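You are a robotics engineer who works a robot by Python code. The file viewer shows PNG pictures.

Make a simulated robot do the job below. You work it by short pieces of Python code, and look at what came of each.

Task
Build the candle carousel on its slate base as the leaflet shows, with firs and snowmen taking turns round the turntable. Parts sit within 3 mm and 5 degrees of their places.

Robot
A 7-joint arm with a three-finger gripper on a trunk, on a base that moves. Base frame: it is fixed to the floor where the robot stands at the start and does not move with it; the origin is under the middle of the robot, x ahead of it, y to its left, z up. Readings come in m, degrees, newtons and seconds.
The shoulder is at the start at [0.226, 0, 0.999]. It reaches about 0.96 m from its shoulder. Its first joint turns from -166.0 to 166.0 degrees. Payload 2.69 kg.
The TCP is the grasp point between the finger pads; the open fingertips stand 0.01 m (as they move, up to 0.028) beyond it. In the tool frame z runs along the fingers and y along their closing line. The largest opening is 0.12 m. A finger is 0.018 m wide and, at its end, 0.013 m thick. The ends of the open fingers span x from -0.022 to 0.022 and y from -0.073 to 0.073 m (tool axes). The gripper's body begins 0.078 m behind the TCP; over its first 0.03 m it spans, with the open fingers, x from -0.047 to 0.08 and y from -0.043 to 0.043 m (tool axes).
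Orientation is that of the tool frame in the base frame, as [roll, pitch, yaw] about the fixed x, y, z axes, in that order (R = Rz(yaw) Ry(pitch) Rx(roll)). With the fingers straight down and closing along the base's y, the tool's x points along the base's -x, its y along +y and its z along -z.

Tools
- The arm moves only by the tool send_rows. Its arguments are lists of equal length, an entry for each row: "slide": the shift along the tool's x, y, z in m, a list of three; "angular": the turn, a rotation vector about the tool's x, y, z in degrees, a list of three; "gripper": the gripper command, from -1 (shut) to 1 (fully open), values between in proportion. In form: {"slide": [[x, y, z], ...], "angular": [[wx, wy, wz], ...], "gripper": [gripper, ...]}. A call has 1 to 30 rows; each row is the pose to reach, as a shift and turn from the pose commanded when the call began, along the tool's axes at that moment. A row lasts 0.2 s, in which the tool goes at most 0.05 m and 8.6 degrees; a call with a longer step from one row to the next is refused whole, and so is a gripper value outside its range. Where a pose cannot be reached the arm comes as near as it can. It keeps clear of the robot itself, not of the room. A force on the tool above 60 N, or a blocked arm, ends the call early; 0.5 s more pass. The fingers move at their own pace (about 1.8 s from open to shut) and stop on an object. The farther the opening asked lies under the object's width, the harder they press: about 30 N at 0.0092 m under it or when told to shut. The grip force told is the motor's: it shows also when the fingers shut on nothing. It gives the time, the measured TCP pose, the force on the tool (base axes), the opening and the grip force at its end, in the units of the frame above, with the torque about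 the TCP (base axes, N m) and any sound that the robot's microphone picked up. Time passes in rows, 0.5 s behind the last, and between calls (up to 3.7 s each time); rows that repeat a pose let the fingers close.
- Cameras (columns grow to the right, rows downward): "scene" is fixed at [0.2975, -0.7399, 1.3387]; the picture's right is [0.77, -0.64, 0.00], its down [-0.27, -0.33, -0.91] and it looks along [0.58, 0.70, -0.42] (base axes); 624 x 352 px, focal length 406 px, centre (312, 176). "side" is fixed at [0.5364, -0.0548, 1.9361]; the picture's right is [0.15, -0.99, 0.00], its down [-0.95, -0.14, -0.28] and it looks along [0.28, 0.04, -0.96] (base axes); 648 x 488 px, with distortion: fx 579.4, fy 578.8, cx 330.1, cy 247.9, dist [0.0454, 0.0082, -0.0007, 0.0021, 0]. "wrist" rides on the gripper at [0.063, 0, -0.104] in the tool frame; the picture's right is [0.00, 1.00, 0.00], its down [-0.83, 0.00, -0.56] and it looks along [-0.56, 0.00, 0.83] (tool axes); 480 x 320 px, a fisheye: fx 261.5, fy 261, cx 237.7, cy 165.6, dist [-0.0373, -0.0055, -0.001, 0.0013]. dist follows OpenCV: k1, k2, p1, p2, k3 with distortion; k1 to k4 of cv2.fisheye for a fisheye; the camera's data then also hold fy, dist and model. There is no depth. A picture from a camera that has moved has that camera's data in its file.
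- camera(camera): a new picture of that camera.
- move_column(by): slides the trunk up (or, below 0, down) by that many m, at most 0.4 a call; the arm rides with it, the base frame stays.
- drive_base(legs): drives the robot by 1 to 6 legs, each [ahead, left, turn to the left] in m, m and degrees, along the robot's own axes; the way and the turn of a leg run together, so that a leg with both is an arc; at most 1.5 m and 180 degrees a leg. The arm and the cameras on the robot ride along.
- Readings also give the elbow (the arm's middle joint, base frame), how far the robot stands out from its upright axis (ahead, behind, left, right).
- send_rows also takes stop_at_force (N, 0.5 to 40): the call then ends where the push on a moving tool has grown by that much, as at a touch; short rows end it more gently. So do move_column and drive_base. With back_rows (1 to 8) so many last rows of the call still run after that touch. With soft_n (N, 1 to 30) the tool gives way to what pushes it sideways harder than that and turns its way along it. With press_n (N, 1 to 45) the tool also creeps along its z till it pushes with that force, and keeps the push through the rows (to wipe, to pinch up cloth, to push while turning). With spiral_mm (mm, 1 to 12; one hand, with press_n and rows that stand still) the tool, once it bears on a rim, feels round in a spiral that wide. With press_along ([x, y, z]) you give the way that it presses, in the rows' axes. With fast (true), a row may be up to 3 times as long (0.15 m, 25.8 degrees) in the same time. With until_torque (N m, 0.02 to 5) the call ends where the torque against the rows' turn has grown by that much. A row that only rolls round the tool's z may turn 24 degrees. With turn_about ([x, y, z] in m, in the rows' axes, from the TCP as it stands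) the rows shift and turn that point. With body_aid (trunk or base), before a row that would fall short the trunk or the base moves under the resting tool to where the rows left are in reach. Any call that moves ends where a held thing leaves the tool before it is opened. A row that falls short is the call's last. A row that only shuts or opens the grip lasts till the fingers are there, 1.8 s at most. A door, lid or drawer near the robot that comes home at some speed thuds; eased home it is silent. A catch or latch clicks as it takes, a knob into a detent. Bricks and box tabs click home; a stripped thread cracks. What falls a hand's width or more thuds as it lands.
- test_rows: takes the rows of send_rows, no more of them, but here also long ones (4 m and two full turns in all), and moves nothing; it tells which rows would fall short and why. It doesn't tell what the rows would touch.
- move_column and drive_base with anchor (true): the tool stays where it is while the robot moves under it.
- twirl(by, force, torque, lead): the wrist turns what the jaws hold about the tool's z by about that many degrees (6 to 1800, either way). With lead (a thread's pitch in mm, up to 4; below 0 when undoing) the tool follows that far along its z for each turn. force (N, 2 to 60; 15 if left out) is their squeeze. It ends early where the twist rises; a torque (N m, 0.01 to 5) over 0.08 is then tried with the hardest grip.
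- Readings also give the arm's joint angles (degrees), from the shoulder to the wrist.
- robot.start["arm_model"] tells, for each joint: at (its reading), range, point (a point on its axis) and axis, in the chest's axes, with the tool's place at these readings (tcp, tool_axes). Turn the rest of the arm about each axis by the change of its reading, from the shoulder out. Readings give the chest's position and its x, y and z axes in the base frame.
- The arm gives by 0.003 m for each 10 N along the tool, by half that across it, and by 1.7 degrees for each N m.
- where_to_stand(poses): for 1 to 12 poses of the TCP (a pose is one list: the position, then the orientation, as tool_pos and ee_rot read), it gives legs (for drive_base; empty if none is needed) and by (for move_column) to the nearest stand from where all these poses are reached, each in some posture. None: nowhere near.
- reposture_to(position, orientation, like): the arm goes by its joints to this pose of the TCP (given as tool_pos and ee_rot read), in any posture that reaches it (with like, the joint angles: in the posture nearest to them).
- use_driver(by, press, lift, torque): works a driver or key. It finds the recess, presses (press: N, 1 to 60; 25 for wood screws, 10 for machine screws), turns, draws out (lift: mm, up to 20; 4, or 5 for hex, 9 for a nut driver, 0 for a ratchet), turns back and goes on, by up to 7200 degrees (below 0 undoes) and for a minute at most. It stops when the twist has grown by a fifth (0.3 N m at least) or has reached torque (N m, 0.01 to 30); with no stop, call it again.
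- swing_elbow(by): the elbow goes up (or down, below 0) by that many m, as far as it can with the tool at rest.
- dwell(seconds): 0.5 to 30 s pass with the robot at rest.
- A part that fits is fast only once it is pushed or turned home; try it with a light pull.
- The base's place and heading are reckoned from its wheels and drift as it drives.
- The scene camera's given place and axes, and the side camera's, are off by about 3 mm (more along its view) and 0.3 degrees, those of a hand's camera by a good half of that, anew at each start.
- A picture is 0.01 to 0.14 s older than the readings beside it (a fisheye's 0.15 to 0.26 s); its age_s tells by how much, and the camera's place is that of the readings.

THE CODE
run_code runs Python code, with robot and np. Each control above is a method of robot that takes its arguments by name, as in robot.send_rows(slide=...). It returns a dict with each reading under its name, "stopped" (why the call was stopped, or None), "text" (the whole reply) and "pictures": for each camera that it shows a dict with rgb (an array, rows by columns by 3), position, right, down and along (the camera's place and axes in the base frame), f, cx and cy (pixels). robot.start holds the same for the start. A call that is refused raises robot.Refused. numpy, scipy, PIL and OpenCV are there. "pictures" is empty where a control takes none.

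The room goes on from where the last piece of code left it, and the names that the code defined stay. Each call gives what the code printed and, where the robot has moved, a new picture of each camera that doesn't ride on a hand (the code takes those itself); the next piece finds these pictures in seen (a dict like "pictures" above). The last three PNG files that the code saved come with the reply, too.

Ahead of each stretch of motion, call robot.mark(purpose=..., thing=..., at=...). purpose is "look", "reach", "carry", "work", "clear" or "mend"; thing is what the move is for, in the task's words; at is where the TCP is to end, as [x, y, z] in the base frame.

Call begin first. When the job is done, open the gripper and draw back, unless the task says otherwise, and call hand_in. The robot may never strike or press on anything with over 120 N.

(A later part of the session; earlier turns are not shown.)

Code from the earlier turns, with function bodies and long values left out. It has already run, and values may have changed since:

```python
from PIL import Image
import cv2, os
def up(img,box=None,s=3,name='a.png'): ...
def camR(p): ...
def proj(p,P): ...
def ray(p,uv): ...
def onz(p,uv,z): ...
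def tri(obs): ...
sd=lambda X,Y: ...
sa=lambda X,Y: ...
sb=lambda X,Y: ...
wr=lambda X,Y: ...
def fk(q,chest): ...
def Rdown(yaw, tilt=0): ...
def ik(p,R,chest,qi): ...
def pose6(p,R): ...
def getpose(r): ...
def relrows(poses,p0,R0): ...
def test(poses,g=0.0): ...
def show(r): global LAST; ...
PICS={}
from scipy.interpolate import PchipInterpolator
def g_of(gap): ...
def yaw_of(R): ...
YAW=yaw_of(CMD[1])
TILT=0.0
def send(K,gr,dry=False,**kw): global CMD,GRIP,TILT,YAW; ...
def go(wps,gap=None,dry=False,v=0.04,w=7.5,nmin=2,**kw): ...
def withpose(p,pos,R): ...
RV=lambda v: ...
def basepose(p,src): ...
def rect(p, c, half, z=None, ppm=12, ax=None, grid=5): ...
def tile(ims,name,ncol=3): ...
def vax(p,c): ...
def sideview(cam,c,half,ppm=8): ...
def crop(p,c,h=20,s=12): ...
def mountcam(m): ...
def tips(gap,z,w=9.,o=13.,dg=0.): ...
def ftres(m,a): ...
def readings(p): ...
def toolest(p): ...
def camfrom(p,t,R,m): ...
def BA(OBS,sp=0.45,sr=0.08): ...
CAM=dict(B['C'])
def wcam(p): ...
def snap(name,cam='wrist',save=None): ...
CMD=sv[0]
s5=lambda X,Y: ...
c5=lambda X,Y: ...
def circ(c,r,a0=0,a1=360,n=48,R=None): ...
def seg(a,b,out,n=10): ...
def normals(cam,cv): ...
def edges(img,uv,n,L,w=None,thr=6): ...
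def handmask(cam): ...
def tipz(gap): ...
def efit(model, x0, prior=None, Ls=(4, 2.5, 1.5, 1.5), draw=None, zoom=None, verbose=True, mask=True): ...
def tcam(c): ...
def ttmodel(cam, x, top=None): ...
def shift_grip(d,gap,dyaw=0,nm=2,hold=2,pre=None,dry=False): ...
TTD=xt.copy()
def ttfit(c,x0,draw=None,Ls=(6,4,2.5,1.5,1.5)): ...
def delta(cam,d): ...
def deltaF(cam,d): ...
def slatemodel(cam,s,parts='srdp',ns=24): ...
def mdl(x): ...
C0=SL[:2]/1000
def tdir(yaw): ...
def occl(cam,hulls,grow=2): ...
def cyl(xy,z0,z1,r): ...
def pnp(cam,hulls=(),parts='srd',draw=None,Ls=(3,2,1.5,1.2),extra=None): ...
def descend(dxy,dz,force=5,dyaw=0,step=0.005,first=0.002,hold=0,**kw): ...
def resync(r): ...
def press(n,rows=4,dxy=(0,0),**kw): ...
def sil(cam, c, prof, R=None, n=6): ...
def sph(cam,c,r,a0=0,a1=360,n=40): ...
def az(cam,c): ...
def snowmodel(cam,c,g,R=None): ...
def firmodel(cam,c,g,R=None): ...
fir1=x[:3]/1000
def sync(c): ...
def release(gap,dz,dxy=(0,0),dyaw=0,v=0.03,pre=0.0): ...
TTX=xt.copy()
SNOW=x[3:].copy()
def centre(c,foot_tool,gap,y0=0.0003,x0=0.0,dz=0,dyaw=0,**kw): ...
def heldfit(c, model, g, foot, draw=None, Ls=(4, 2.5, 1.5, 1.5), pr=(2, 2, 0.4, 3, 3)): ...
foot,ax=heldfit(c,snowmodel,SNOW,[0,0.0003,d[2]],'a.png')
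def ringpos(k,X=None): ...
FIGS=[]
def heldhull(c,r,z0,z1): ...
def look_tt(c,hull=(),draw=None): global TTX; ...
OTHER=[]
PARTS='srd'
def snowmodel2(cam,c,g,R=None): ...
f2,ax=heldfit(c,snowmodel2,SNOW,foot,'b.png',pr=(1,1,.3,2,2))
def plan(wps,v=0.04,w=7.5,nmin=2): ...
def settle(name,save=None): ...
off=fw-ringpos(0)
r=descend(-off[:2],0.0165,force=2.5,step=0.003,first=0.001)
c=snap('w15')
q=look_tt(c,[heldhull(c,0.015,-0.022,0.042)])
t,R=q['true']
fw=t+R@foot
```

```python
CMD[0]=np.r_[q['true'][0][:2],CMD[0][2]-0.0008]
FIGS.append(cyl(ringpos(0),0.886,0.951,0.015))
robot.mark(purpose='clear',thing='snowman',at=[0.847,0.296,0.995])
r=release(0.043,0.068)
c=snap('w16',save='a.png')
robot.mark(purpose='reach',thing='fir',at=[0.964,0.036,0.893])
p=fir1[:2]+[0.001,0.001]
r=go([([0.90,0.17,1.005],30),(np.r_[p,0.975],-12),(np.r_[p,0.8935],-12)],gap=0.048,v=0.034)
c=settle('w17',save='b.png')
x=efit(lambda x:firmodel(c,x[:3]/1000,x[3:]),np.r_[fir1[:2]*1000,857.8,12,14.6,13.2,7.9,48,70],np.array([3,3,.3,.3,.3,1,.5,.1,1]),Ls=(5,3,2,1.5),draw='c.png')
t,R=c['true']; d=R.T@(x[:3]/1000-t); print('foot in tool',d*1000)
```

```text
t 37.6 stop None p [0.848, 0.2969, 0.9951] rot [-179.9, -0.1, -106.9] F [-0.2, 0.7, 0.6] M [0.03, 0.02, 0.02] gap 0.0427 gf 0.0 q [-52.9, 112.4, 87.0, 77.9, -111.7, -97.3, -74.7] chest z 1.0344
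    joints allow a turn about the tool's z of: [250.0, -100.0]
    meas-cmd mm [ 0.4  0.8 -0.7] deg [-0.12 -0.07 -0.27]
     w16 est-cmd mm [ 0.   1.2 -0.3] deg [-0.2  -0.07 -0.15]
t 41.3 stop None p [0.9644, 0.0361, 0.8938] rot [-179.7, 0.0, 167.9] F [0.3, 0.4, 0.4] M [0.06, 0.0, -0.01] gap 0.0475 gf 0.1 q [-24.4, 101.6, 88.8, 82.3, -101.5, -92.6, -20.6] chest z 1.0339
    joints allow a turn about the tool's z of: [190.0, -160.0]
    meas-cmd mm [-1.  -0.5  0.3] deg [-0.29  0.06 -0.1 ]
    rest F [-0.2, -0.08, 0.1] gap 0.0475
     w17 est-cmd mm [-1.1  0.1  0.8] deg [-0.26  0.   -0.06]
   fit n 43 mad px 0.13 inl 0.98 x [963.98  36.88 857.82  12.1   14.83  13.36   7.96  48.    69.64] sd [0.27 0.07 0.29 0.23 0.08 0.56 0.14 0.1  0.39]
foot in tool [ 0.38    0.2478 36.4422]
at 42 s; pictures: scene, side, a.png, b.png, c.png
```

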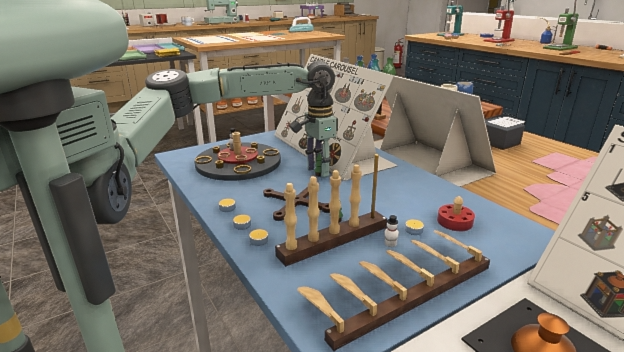

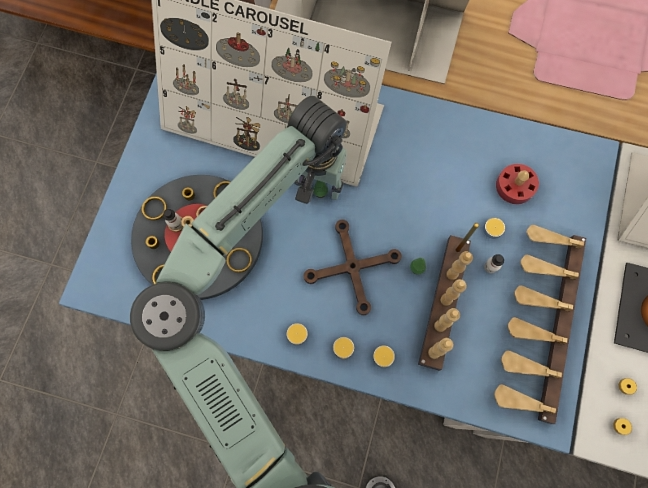

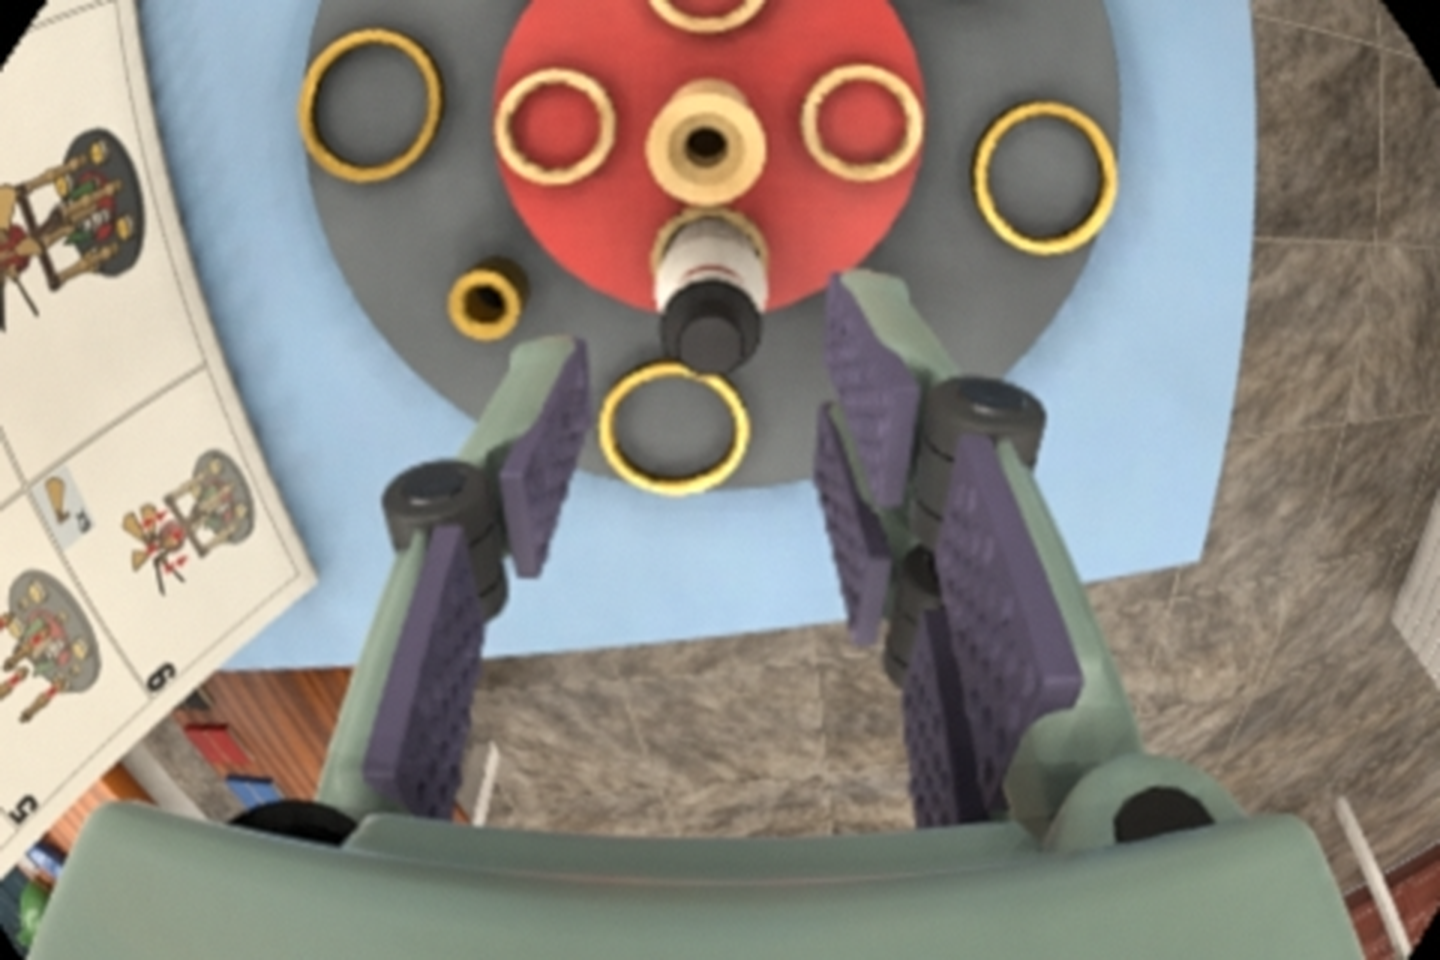

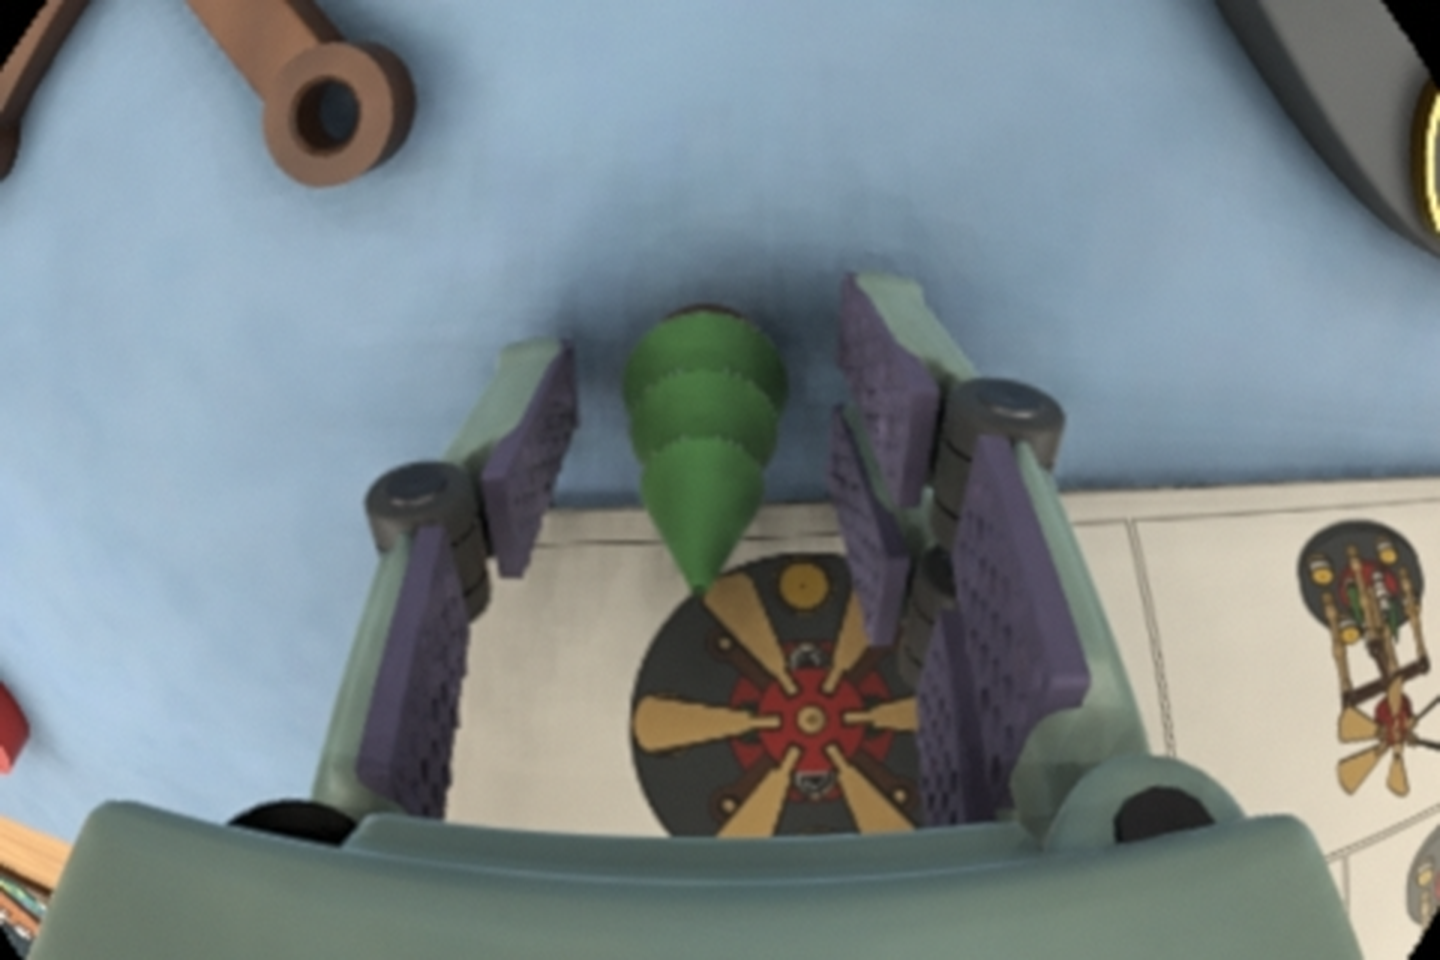

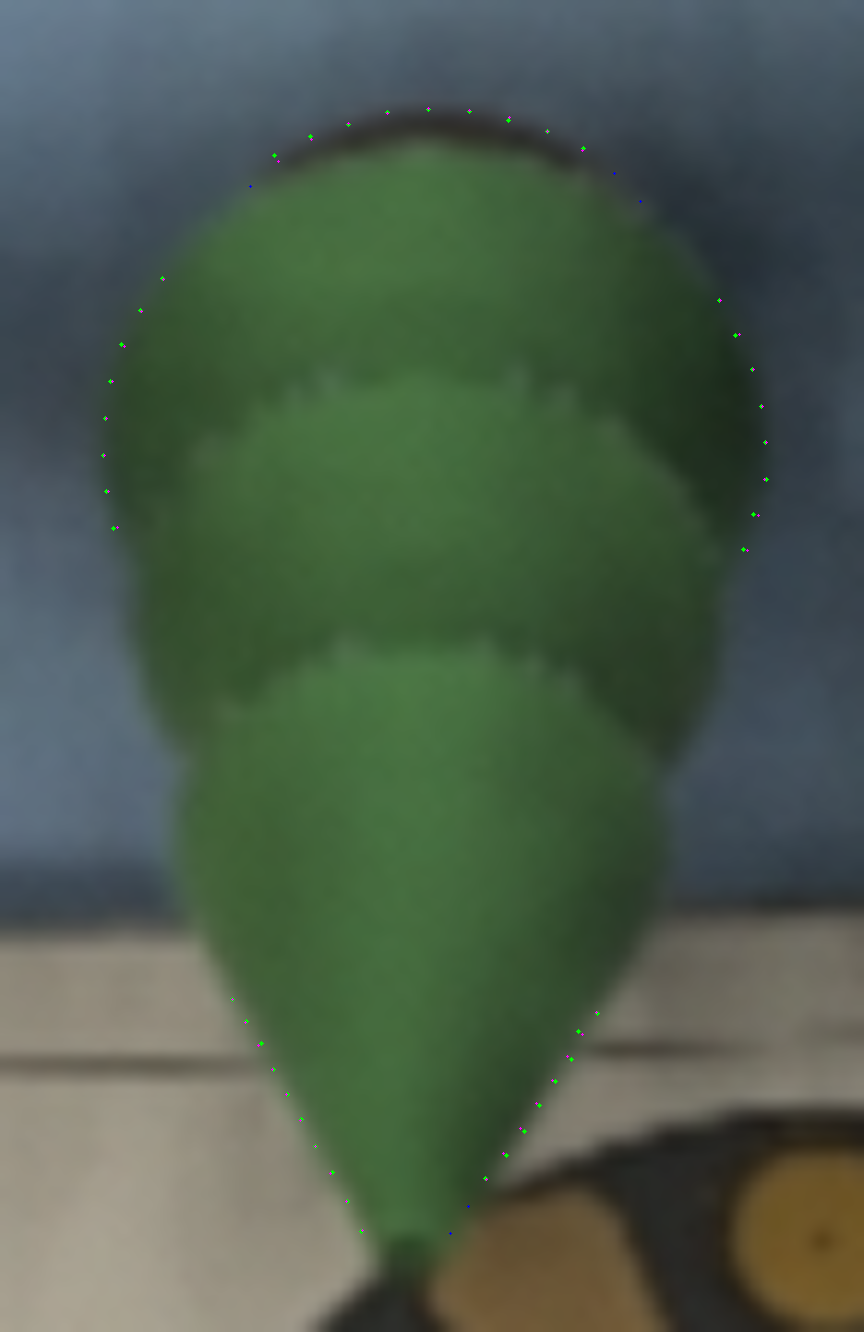

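```python
FIR=x[3:].copy(); sync(c)
CAM['w16']=look_tt(CAM['w16'])
r=centre(c,d,0.0225,nm=1,dz=-0.0007)
c=snap('w18'); foot,ax=heldfit(c,firmodel,FIR,[0,0.0003,d[2]-0.0007],None,pr=(1,1,.5,2,2))
k=3
robot.mark(purpose='carry',thing='fir',at=list(np.round(ringpos(k)+[0,0,0.031],4)))
yw=TTX[5]-90; tg=ringpos(k)+[0,0,0.008]-Rdown(yw)@foot; p0=CMD[0].copy()
r=go([(p0+[-0.003,0,0.04],-12),(np.r_[p0[:2]*0.55+tg[:2]*0.45,0.985],-14),(np.r_[tg[:2],0.975],yw),(tg,yw)],v=0.034)
c=settle('w19',save='b.png')
q=look_tt(c,[heldhull(c,0.016,-0.035,0.037)],'a.png')
t,R=q['true']; fw=t+R@foot; off=fw-ringpos(k); print('off',off*1000)
```

```text
fit n 168 mad px 0.08 inl 0.99 x [-0.04 -1.33 -1.07 -0.03 -0.    0.09] sd [0.16 0.14 0.09 0.06 0.06 0.03]
   true-cmd mm [-0.01 -0.14 -1.35] deg [-0.23 -0.07 -0.05]
   fit n 162 mad px 0.08 inl 0.96 x [836.02 256.78 948.48  -0.04  -0.23  74.25  11.15  58.37  62.47  57.37  40.27  14.69] sd [0.04 0.05 0.21 0.05 0.04 0.06 0.03 0.07 0.1  0.1  0.04 0.03]
t 42.9 stop None p [0.9655, 0.0362, 0.8932] rot [-179.7, 0.0, 167.9] F [0.3, 0.7, 0.1] M [0.02, -0.01, -0.02] gap 0.0288 gf 14.0 q [-24.5, 101.5, 88.8, 82.4, -101.4, -92.5, -20.7] chest z 1.0339
    mean force: [-0.01, 0.19, -0.3] | joints allow a turn about the tool's z of: [190.0, -160.0]
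    meas-cmd mm [ 1.6 -0.6 -0.4] deg [-0.29  0.06 -0.1 ]
     w18 est-cmd mm [ 0.8 -0.5  0.1] deg [-0.26  0.09  0.02]
   fit n 27 mad px 0.05 inl 1.0 x [ 0.26  0.37 35.74  0.07  0.24] sd [0.16 0.17 0.45 0.18 0.29]
t 45.8 stop None p [0.8754, 0.2454, 0.934] rot [-180.0, 0.1, 164.2] F [-0.7, 0.4, 0.7] M [-0.01, 0.01, 0.02] gap 0.0288 gf 14.9 q [-48.4, 101.9, 83.1, 84.1, -101.3, -98.0, 4.1] chest z 1.0348
    joints allow a turn about the tool's z of: [160.0, -180.0]
    meas-cmd mm [ 0.2  0.  -1. ] deg [-0.03 -0.1  -0.05]
    rest F [0.52, -0.03, -0.23] gap 0.0288
     w19 est-cmd mm [ 1.  -0.   0.1] deg [ 0.03 -0.03  0.  ]
   fit n 120 mad px 0.06 inl 0.99 x [-0.08 -0.48 -1.06 -0.03  0.01  0.08] sd [0.08 0.1  0.07 0.05 0.06 0.03]
   true-cmd mm [ 0.9  -0.52 -1.01] deg [-0.   -0.02  0.08]
   fit n 101 mad px 0.09 inl 0.94 x [836.56 256.92 948.33  -0.18  -0.12  73.96  11.12  58.38  62.45  57.4   40.25  15.1 ] sd [0.05 0.03 0.18 0.04 0.07 0.11 0.03 0.07 0.1  0.1  0.04 0.04]
off [ 0.5588 -0.3228  7.2166]
at 46 s; pictures: scene, side, b.png, a.png
```

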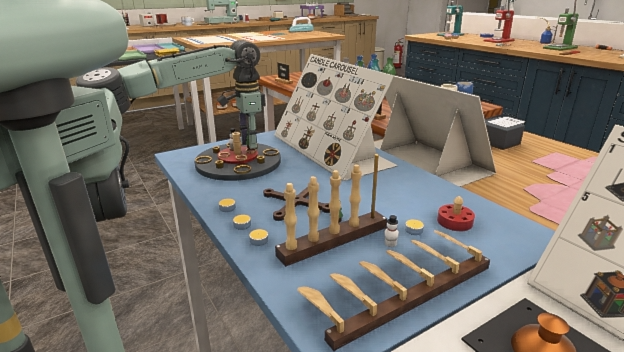

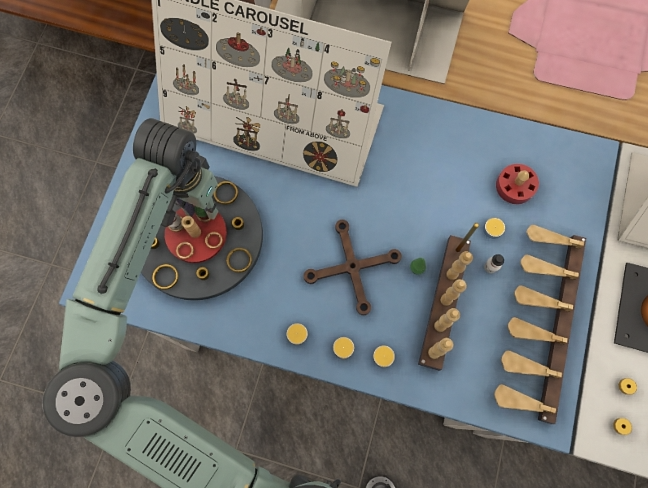

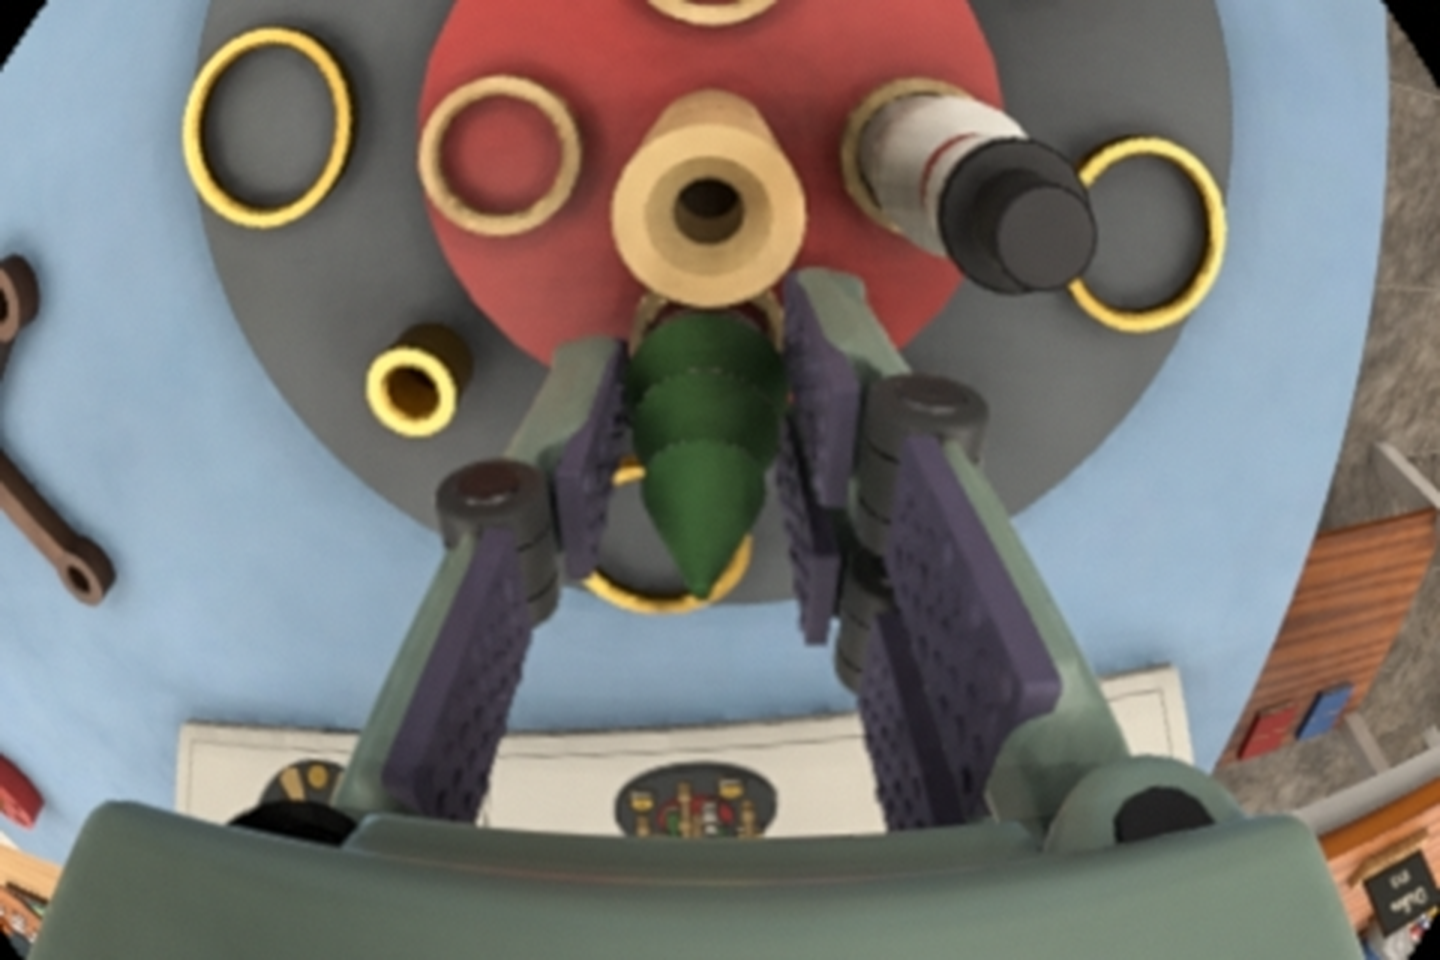

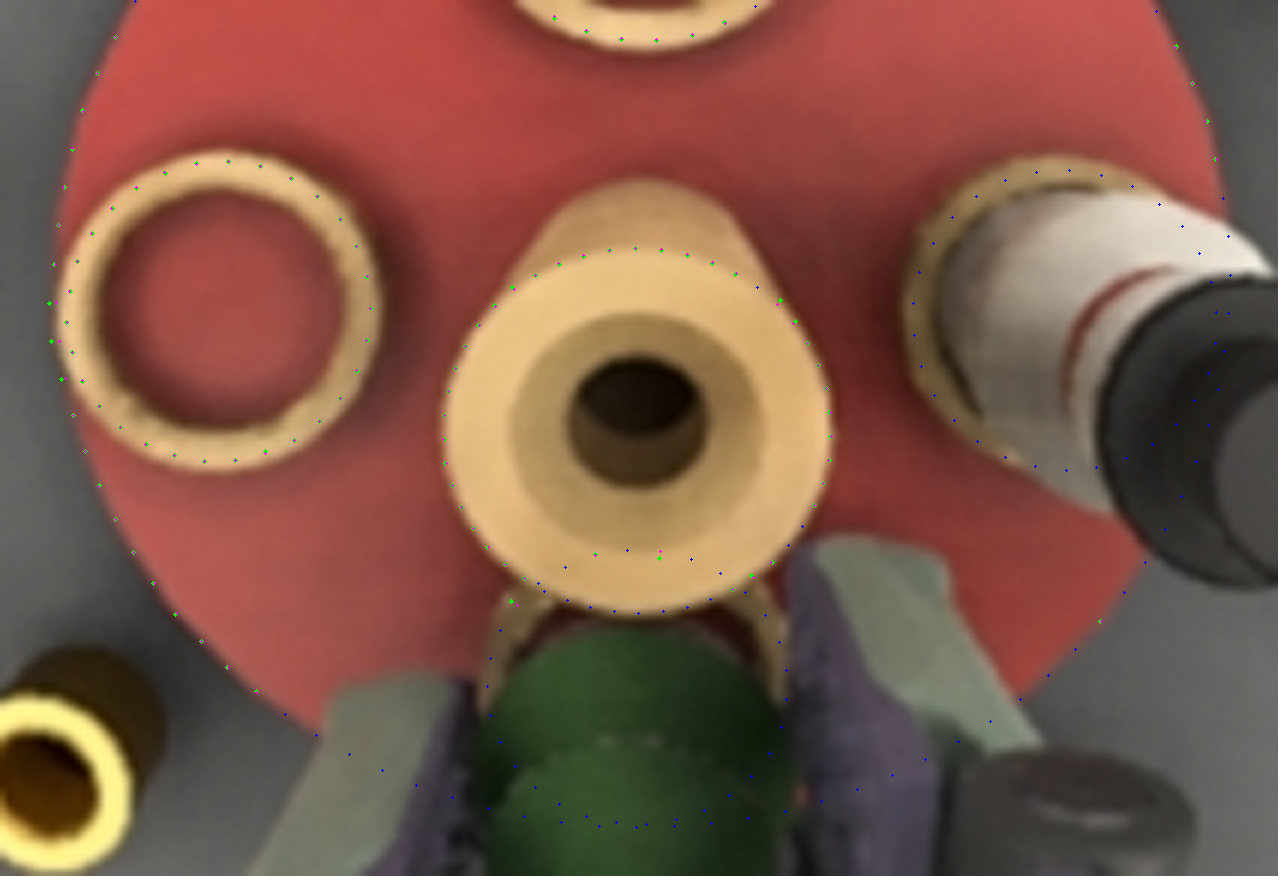

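```python
sync(q)
r=descend(-off[:2],off[2]+0.0075,force=2.5,step=0.003,first=0.001)
c=snap('w20'); q=look_tt(c,[heldhull(c,0.016,-0.035,0.037)]); t,R=q['true']; fw=t+R@foot; print('off',(fw-ringpos(k))*1000)
def overlay(cam,polys,box,z,name=None):
    im=cv2.resize(cam['rgb'][box[1]:box[3],box[0]:box[2]],None,fx=z,fy=z,interpolation=cv2.INTER_CUBIC)
    for P in polys:
        uv=(proj(cam,P)-box[:2]+.5)*z-.5; cv2.polylines(im,[np.round(uv).astype(np.int32)],False,(255,0,255),1)
    if name: Image.fromarray(im).save(name)
    return im
def boxl(t,R,lo,hi):
    o=[]
    for z in(lo[2],hi[2]): o.append(t+np.array([[lo[0],lo[1],z],[hi[0],lo[1],z],[hi[0],hi[1],z],[lo[0],hi[1],z],[lo[0],lo[1],z]])@R.T)
    return o+[np.array([o[0][i],o[1][i]]) for i in range(4)]
t5,R5=CAM['w5']['true']
overlay(CAM['c5'],boxl(t5,R5,(-.047,-.043,-.135),(.047,.043,-.078)),(350,80,440,200),9,'a.png')
x=efit(lambda x:sum([firmodel(CAM[n],x[:3]/1000,FIR) for n in('w3','w8','side')],[]),[837.2,-170.7,857.8],np.array([3,3,.5]),Ls=(2.5,2,1.5),draw='b.png',zoom=8)
fir2=x[:3]/1000
```

```text
t 48.2 stop stopped in row 6: the force on the tool changed by as much as was asked; the commanded pose now lies on the row's line, as far along as the tool got p [0.8756, 0.2455, 0.9226] rot [179.9, 0.1, 164.2] F [-0.4, 0.6, 0.7] M [0.02, 0.02, 0.02] gap 0.0288 gf 14.9 q [-48.7, 100.8, 83.5, 84.7, -100.3, -97.4, 4.0] chest z 1.0348
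    joints allow a turn about the tool's z of: [160.0, -180.0] | stopped in row 6: the force on the tool changed by as much as was asked; the commanded pose now lies on the row's line, as far along as the tool got
    meas-cmd mm [0.1 0.3 3.3] deg [ 0.07 -0.12 -0.05]
     w20 est-cmd mm [-0.3  0.7 -0.3] deg [ 0.05 -0.06  0.05]
   fit n 114 mad px 0.08 inl 0.98 x [ 0.61  0.57 -0.14 -0.04  0.04  0.07] sd [0.08 0.09 0.06 0.05 0.06 0.03]
   true-cmd mm [ 0.27  1.25 -0.44] deg [ 0.01 -0.03  0.12]
   fit n 89 mad px 0.11 inl 0.97 x [836.75 256.84 948.29  -0.14   0.02  74.81  11.12  58.4   62.44  57.4   40.26  15.15] sd [0.05 0.03 0.17 0.03 0.07 0.1  0.03 0.07 0.1  0.09 0.04 0.04]
off [ 0.0673  0.7269 -4.4793]
   fit n 128 mad px 0.16 inl 0.9 x [ 837.22 -171.08  858.61] sd [0.08 0.14 0.17]
at 48 s; pictures: scene, side, a.png, b.png
```

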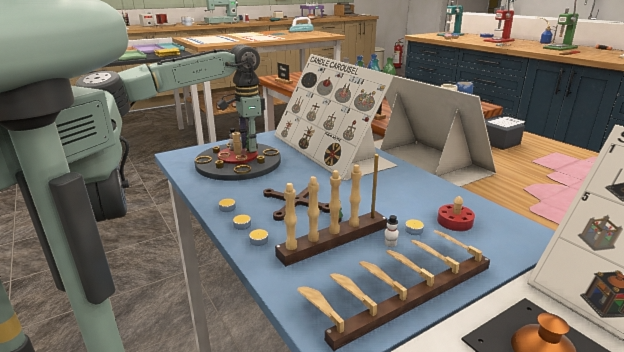

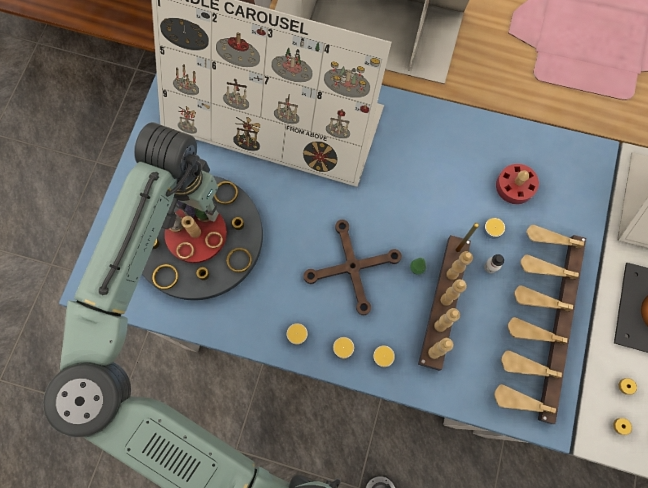

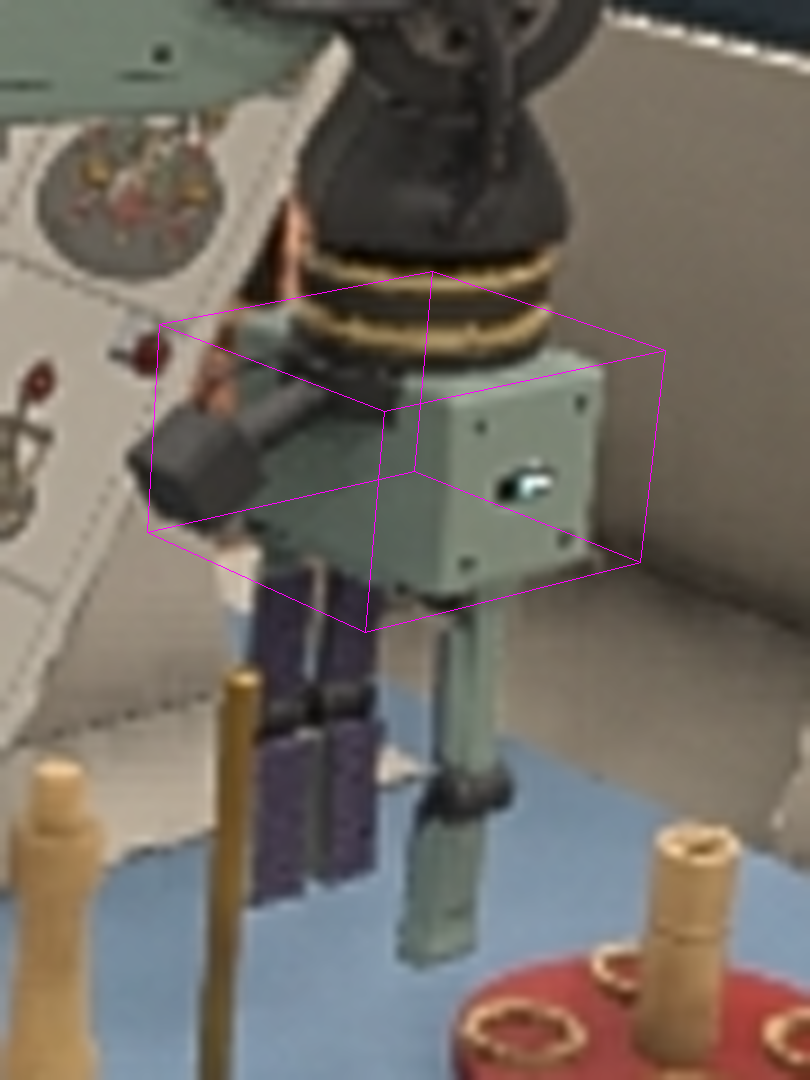

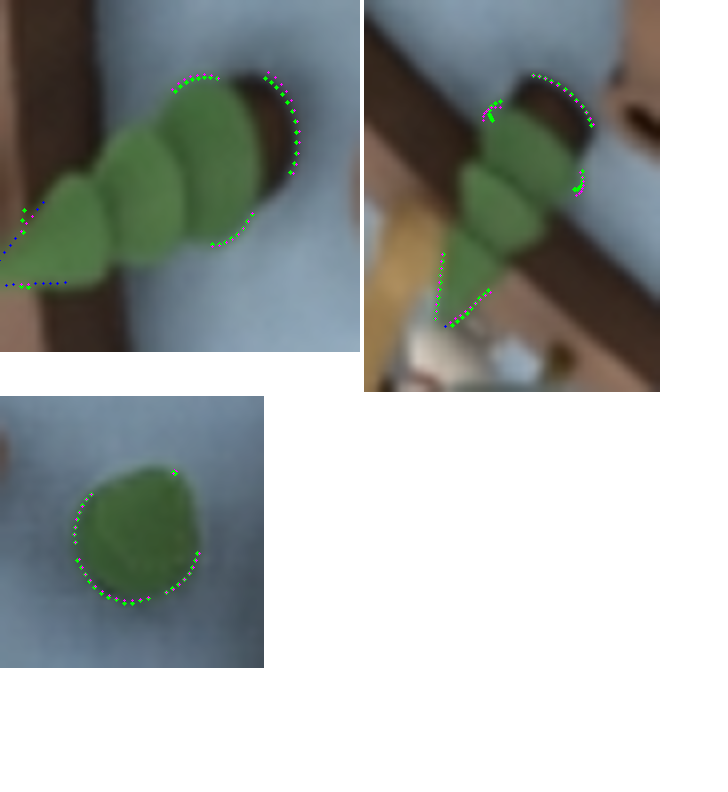

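```python
def after_touch(q): CMD[0]=np.r_[q['true'][0][:2],CMD[0][2]-0.0006]
after_touch(q); FIGS.append(cyl(ringpos(3),0.886,0.957,0.016))
robot.mark(purpose='clear',thing='fir',at=[0.876,0.246,1.0])
r=release(0.042,0.075)
c=snap('w21',save='a.png')
robot.mark(purpose='reach',thing='fir',at=[0.837,-0.171,0.893])
p=fir2[:2]+[0.0005,0.001]
wps=[([0.86,0.06,1.015],-55),(np.r_[p+[0.004,0.04],0.995],-96),(np.r_[p,0.965],-98),(np.r_[p,0.893],-98)]
print(go(wps,gap=0.046,v=0.038,dry=True))
r=go(wps,gap=0.046,v=0.038)
c=settle('w22',save='b.png')
x=efit(lambda x:firmodel(c,x[:3]/1000,FIR),np.r_[fir2[:2]*1000,857.8],np.array([3,3,.4]),Ls=(5,3,2,1.5))
t,R=c['true']; d=R.T@(x[:3]/1000-t); print('foot in tool',d*1000)
```

```text
t 50.5 stop None p [0.8745, 0.2454, 0.9978] rot [179.9, 0.1, 164.2] F [-0.5, 0.4, 0.6] M [-0.03, -0.01, 0.0] gap 0.0416 gf 0.1 q [-47.1, 106.0, 79.0, 79.4, -104.2, -103.4, 5.8] chest z 1.0344
    joints allow a turn about the tool's z of: [160.0, -180.0]
    meas-cmd mm [-1.3 -1.   0.8] deg [ 0.07 -0.12 -0.05]
     w21 est-cmd mm [-0.6 -0.3  0.2] deg [ 0.05 -0.02  0.06]
every row is in reach
t 54.2 stop None p [0.8356, -0.1706, 0.8934] rot [-179.9, -0.1, 81.9] F [0.2, 0.3, -0.3] M [-0.01, 0.03, 0.03] gap 0.0456 gf 0.1 q [-14.5, 99.7, 82.6, 109.5, -101.7, -93.8, 27.6] chest z 1.0328
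    joints allow a turn about the tool's z of: [140.0, -200.0]
    meas-cmd mm [-2.1 -0.5  0.4] deg [ 0.11  0.09 -0.1 ]
    rest F [0.18, -0.28, 0.07] gap 0.0456
     w22 est-cmd mm [-3.4 -0.2  1. ] deg [ 0.1   0.11 -0.  ]
   fit n 28 mad px 0.19 inl 0.93 x [ 834.68 -171.06  858.1 ] sd [0.05 0.12 0.29]
foot in tool [-0.7835  0.5859 35.8572]
at 55 s; pictures: scene, side, a.png, b.png
```

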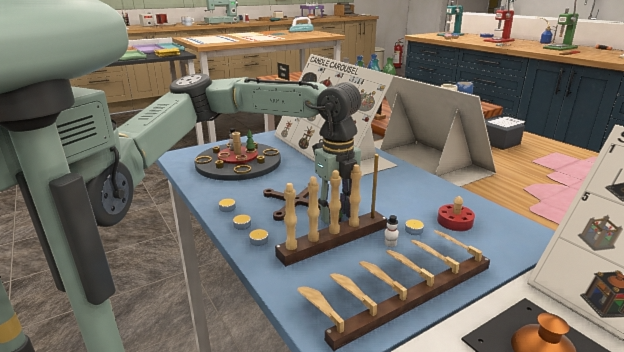

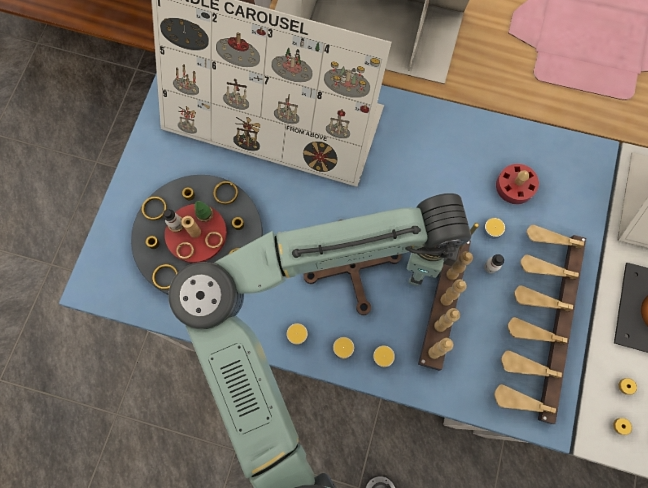

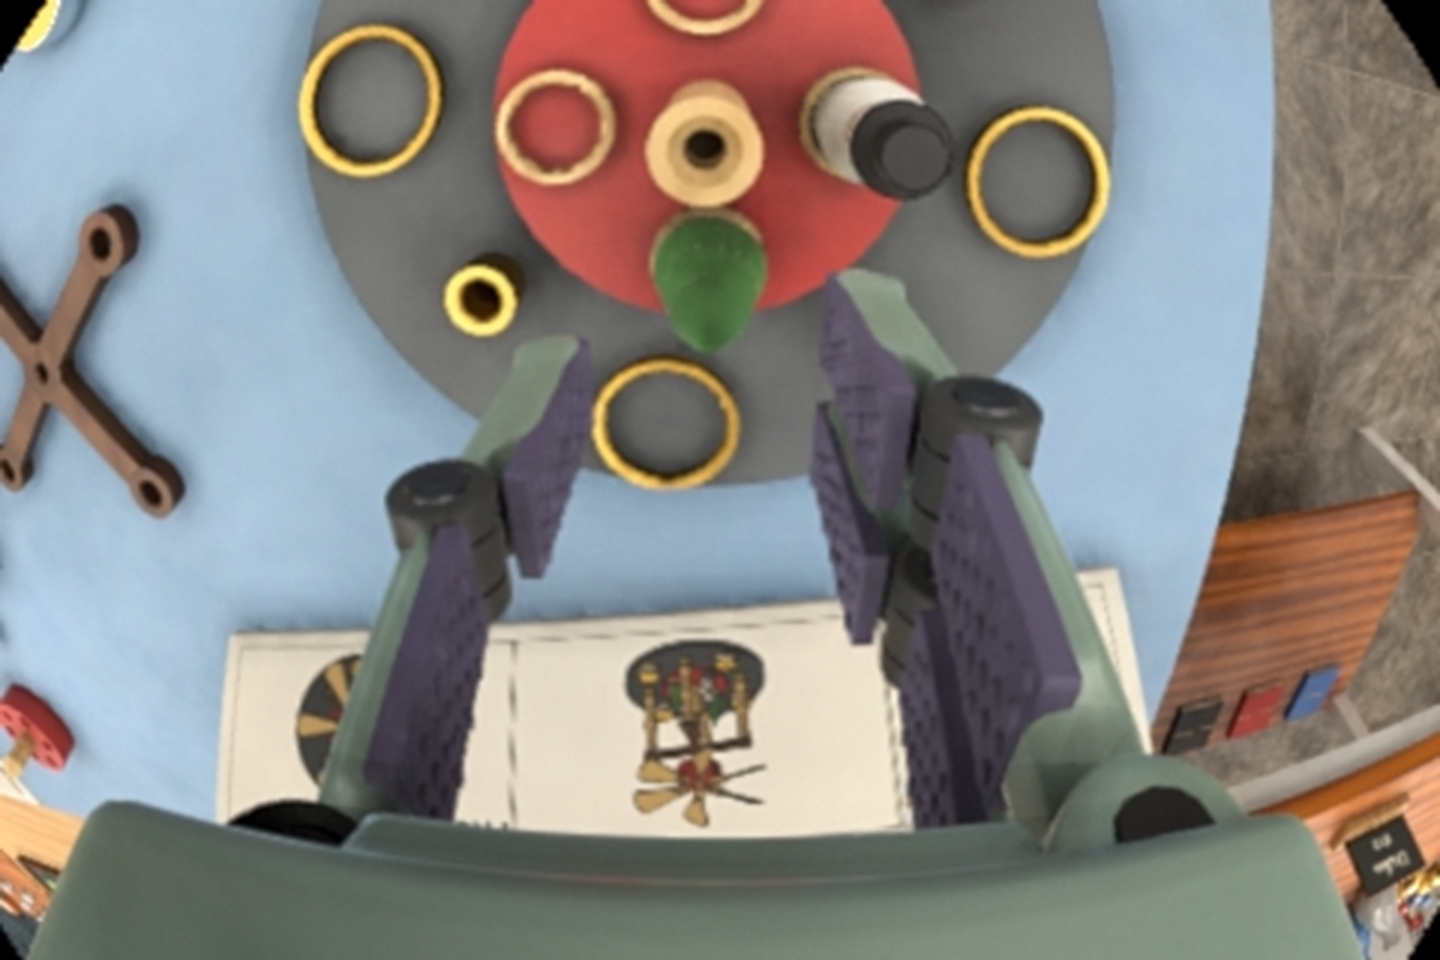

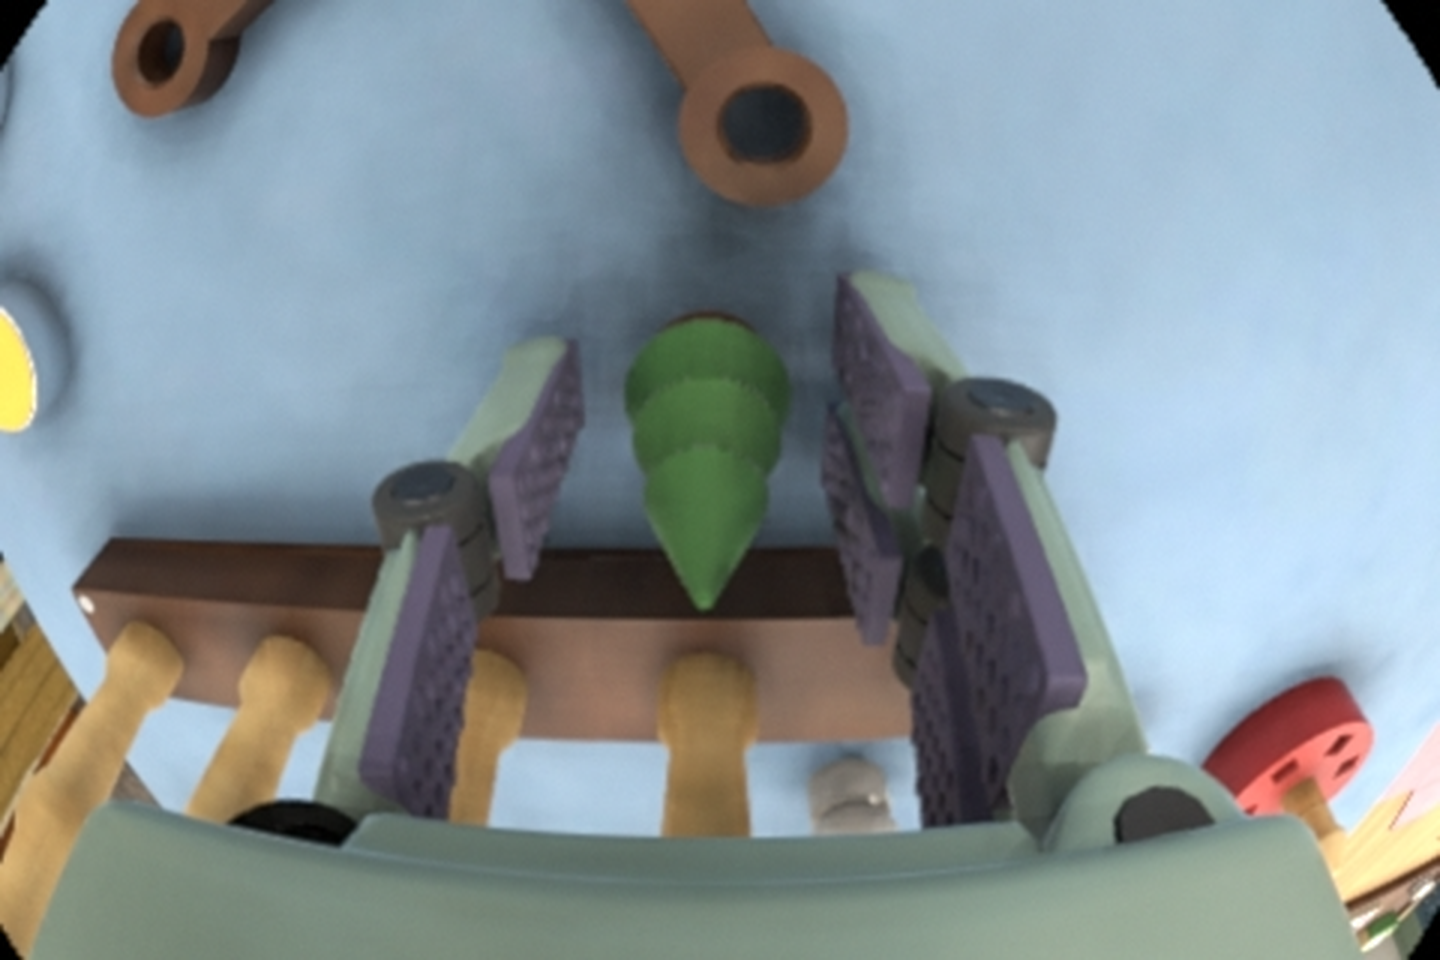

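```python
sync(c)
CAM['w21']=look_tt(CAM['w21'])
r=centre(c,d,0.0225,nm=1)
c=snap('w23'); foot,ax=heldfit(c,firmodel,FIR,[0,0.0003,d[2]],None,pr=(1,1,.5,2,2))
k=1
robot.mark(purpose='carry',thing='fir',at=list(np.round(ringpos(k)+[0,0,0.031],4)))
yw=TTX[5]-90; tg=ringpos(k)+[0,0,0.008]-Rdown(yw)@foot; p0=CMD[0].copy()
r=go([(p0+[0.001,0.006,0.04],-98),(p0+[0.0,0.08,0.085],-88),([0.80,0.14,1.0],-35),(np.r_[tg[:2],0.985],yw),(tg,yw)],v=0.038)
c=settle('w24',save='b.png')
q=look_tt(c,[heldhull(c,0.016,-0.035,0.037)])
t,R=q['true']; fw=t+R@foot; off=fw-ringpos(k); print('off',off*1000)
```

```text
fit n 158 mad px 0.07 inl 0.98 x [-0.06  0.33 -0.24  0.02  0.02  0.04] sd [0.15 0.16 0.1  0.06 0.06 0.03]
   true-cmd mm [-0.65 -0.02 -0.04] deg [ 0.07 -0.    0.11]
   fit n 117 mad px 0.08 inl 0.96 x [836.67 256.84 948.38  -0.22   0.1   75.    11.14  58.36  62.48  57.36  40.28  14.61] sd [0.05 0.04 0.24 0.05 0.06 0.11 0.03 0.07 0.1  0.1  0.04 0.04]
t 55.8 stop None p [0.8359, -0.172, 0.8941] rot [-179.9, -0.1, 81.9] F [-0.5, -0.4, -0.2] M [0.02, 0.0, 0.01] gap 0.0288 gf 15.0 q [-14.3, 99.7, 82.6, 109.3, -101.7, -93.8, 27.6] chest z 1.0328
    mean force: [-0.32, -0.14, 0.37] | joints allow a turn about the tool's z of: [140.0, -200.0]
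    meas-cmd mm [ 1.4 -0.9  0.1] deg [ 0.11  0.09 -0.1 ]
     w23 est-cmd mm [ 0.8 -0.4  0.8] deg [ 0.09  0.1  -0.05]
   fit n 9 mad px 0.08 inl 1.0 x [-0.11 -0.08 35.88 -0.75 -0.09] sd [0.22 0.19 0.48 0.8  1.77]
t 59.8 stop None p [0.8003, 0.267, 0.9348] rot [179.7, 0.1, 164.9] F [-0.5, -0.4, 0.1] M [-0.01, 0.0, -0.02] gap 0.0288 gf 14.5 q [-61.0, 100.5, 79.7, 96.6, -101.5, -98.9, 3.4] chest z 1.0352
    joints allow a turn about the tool's z of: [170.0, -180.0]
    meas-cmd mm [ 2.7 -0.1 -0.1] deg [ 0.26 -0.17 -0.1 ]
    rest F [0.11, 0.23, -0.15] gap 0.0288
     w24 est-cmd mm [ 2.3  0.3 -0.8] deg [ 0.21 -0.12 -0.09]
   fit n 187 mad px 0.07 inl 0.98 x [ 0.32 -0.05 -0.51  0.12  0.02 -0.02] sd [0.05 0.06 0.06 0.04 0.05 0.02]
   true-cmd mm [ 2.63  0.27 -1.32] deg [ 0.33 -0.09 -0.1 ]
   fit n 33 mad px 0.32 inl 0.91 x [835.63 257.83 948.27  -0.11   0.15  73.99  11.11  58.35  62.53  57.31  40.29  13.84] sd [0.34 0.37 0.38 0.34 0.36 0.29 0.05 0.09 0.1  0.1  0.05 0.12]
off [ 3.5928 -1.302   6.6899]
at 60 s; pictures: scene, side, b.png
```

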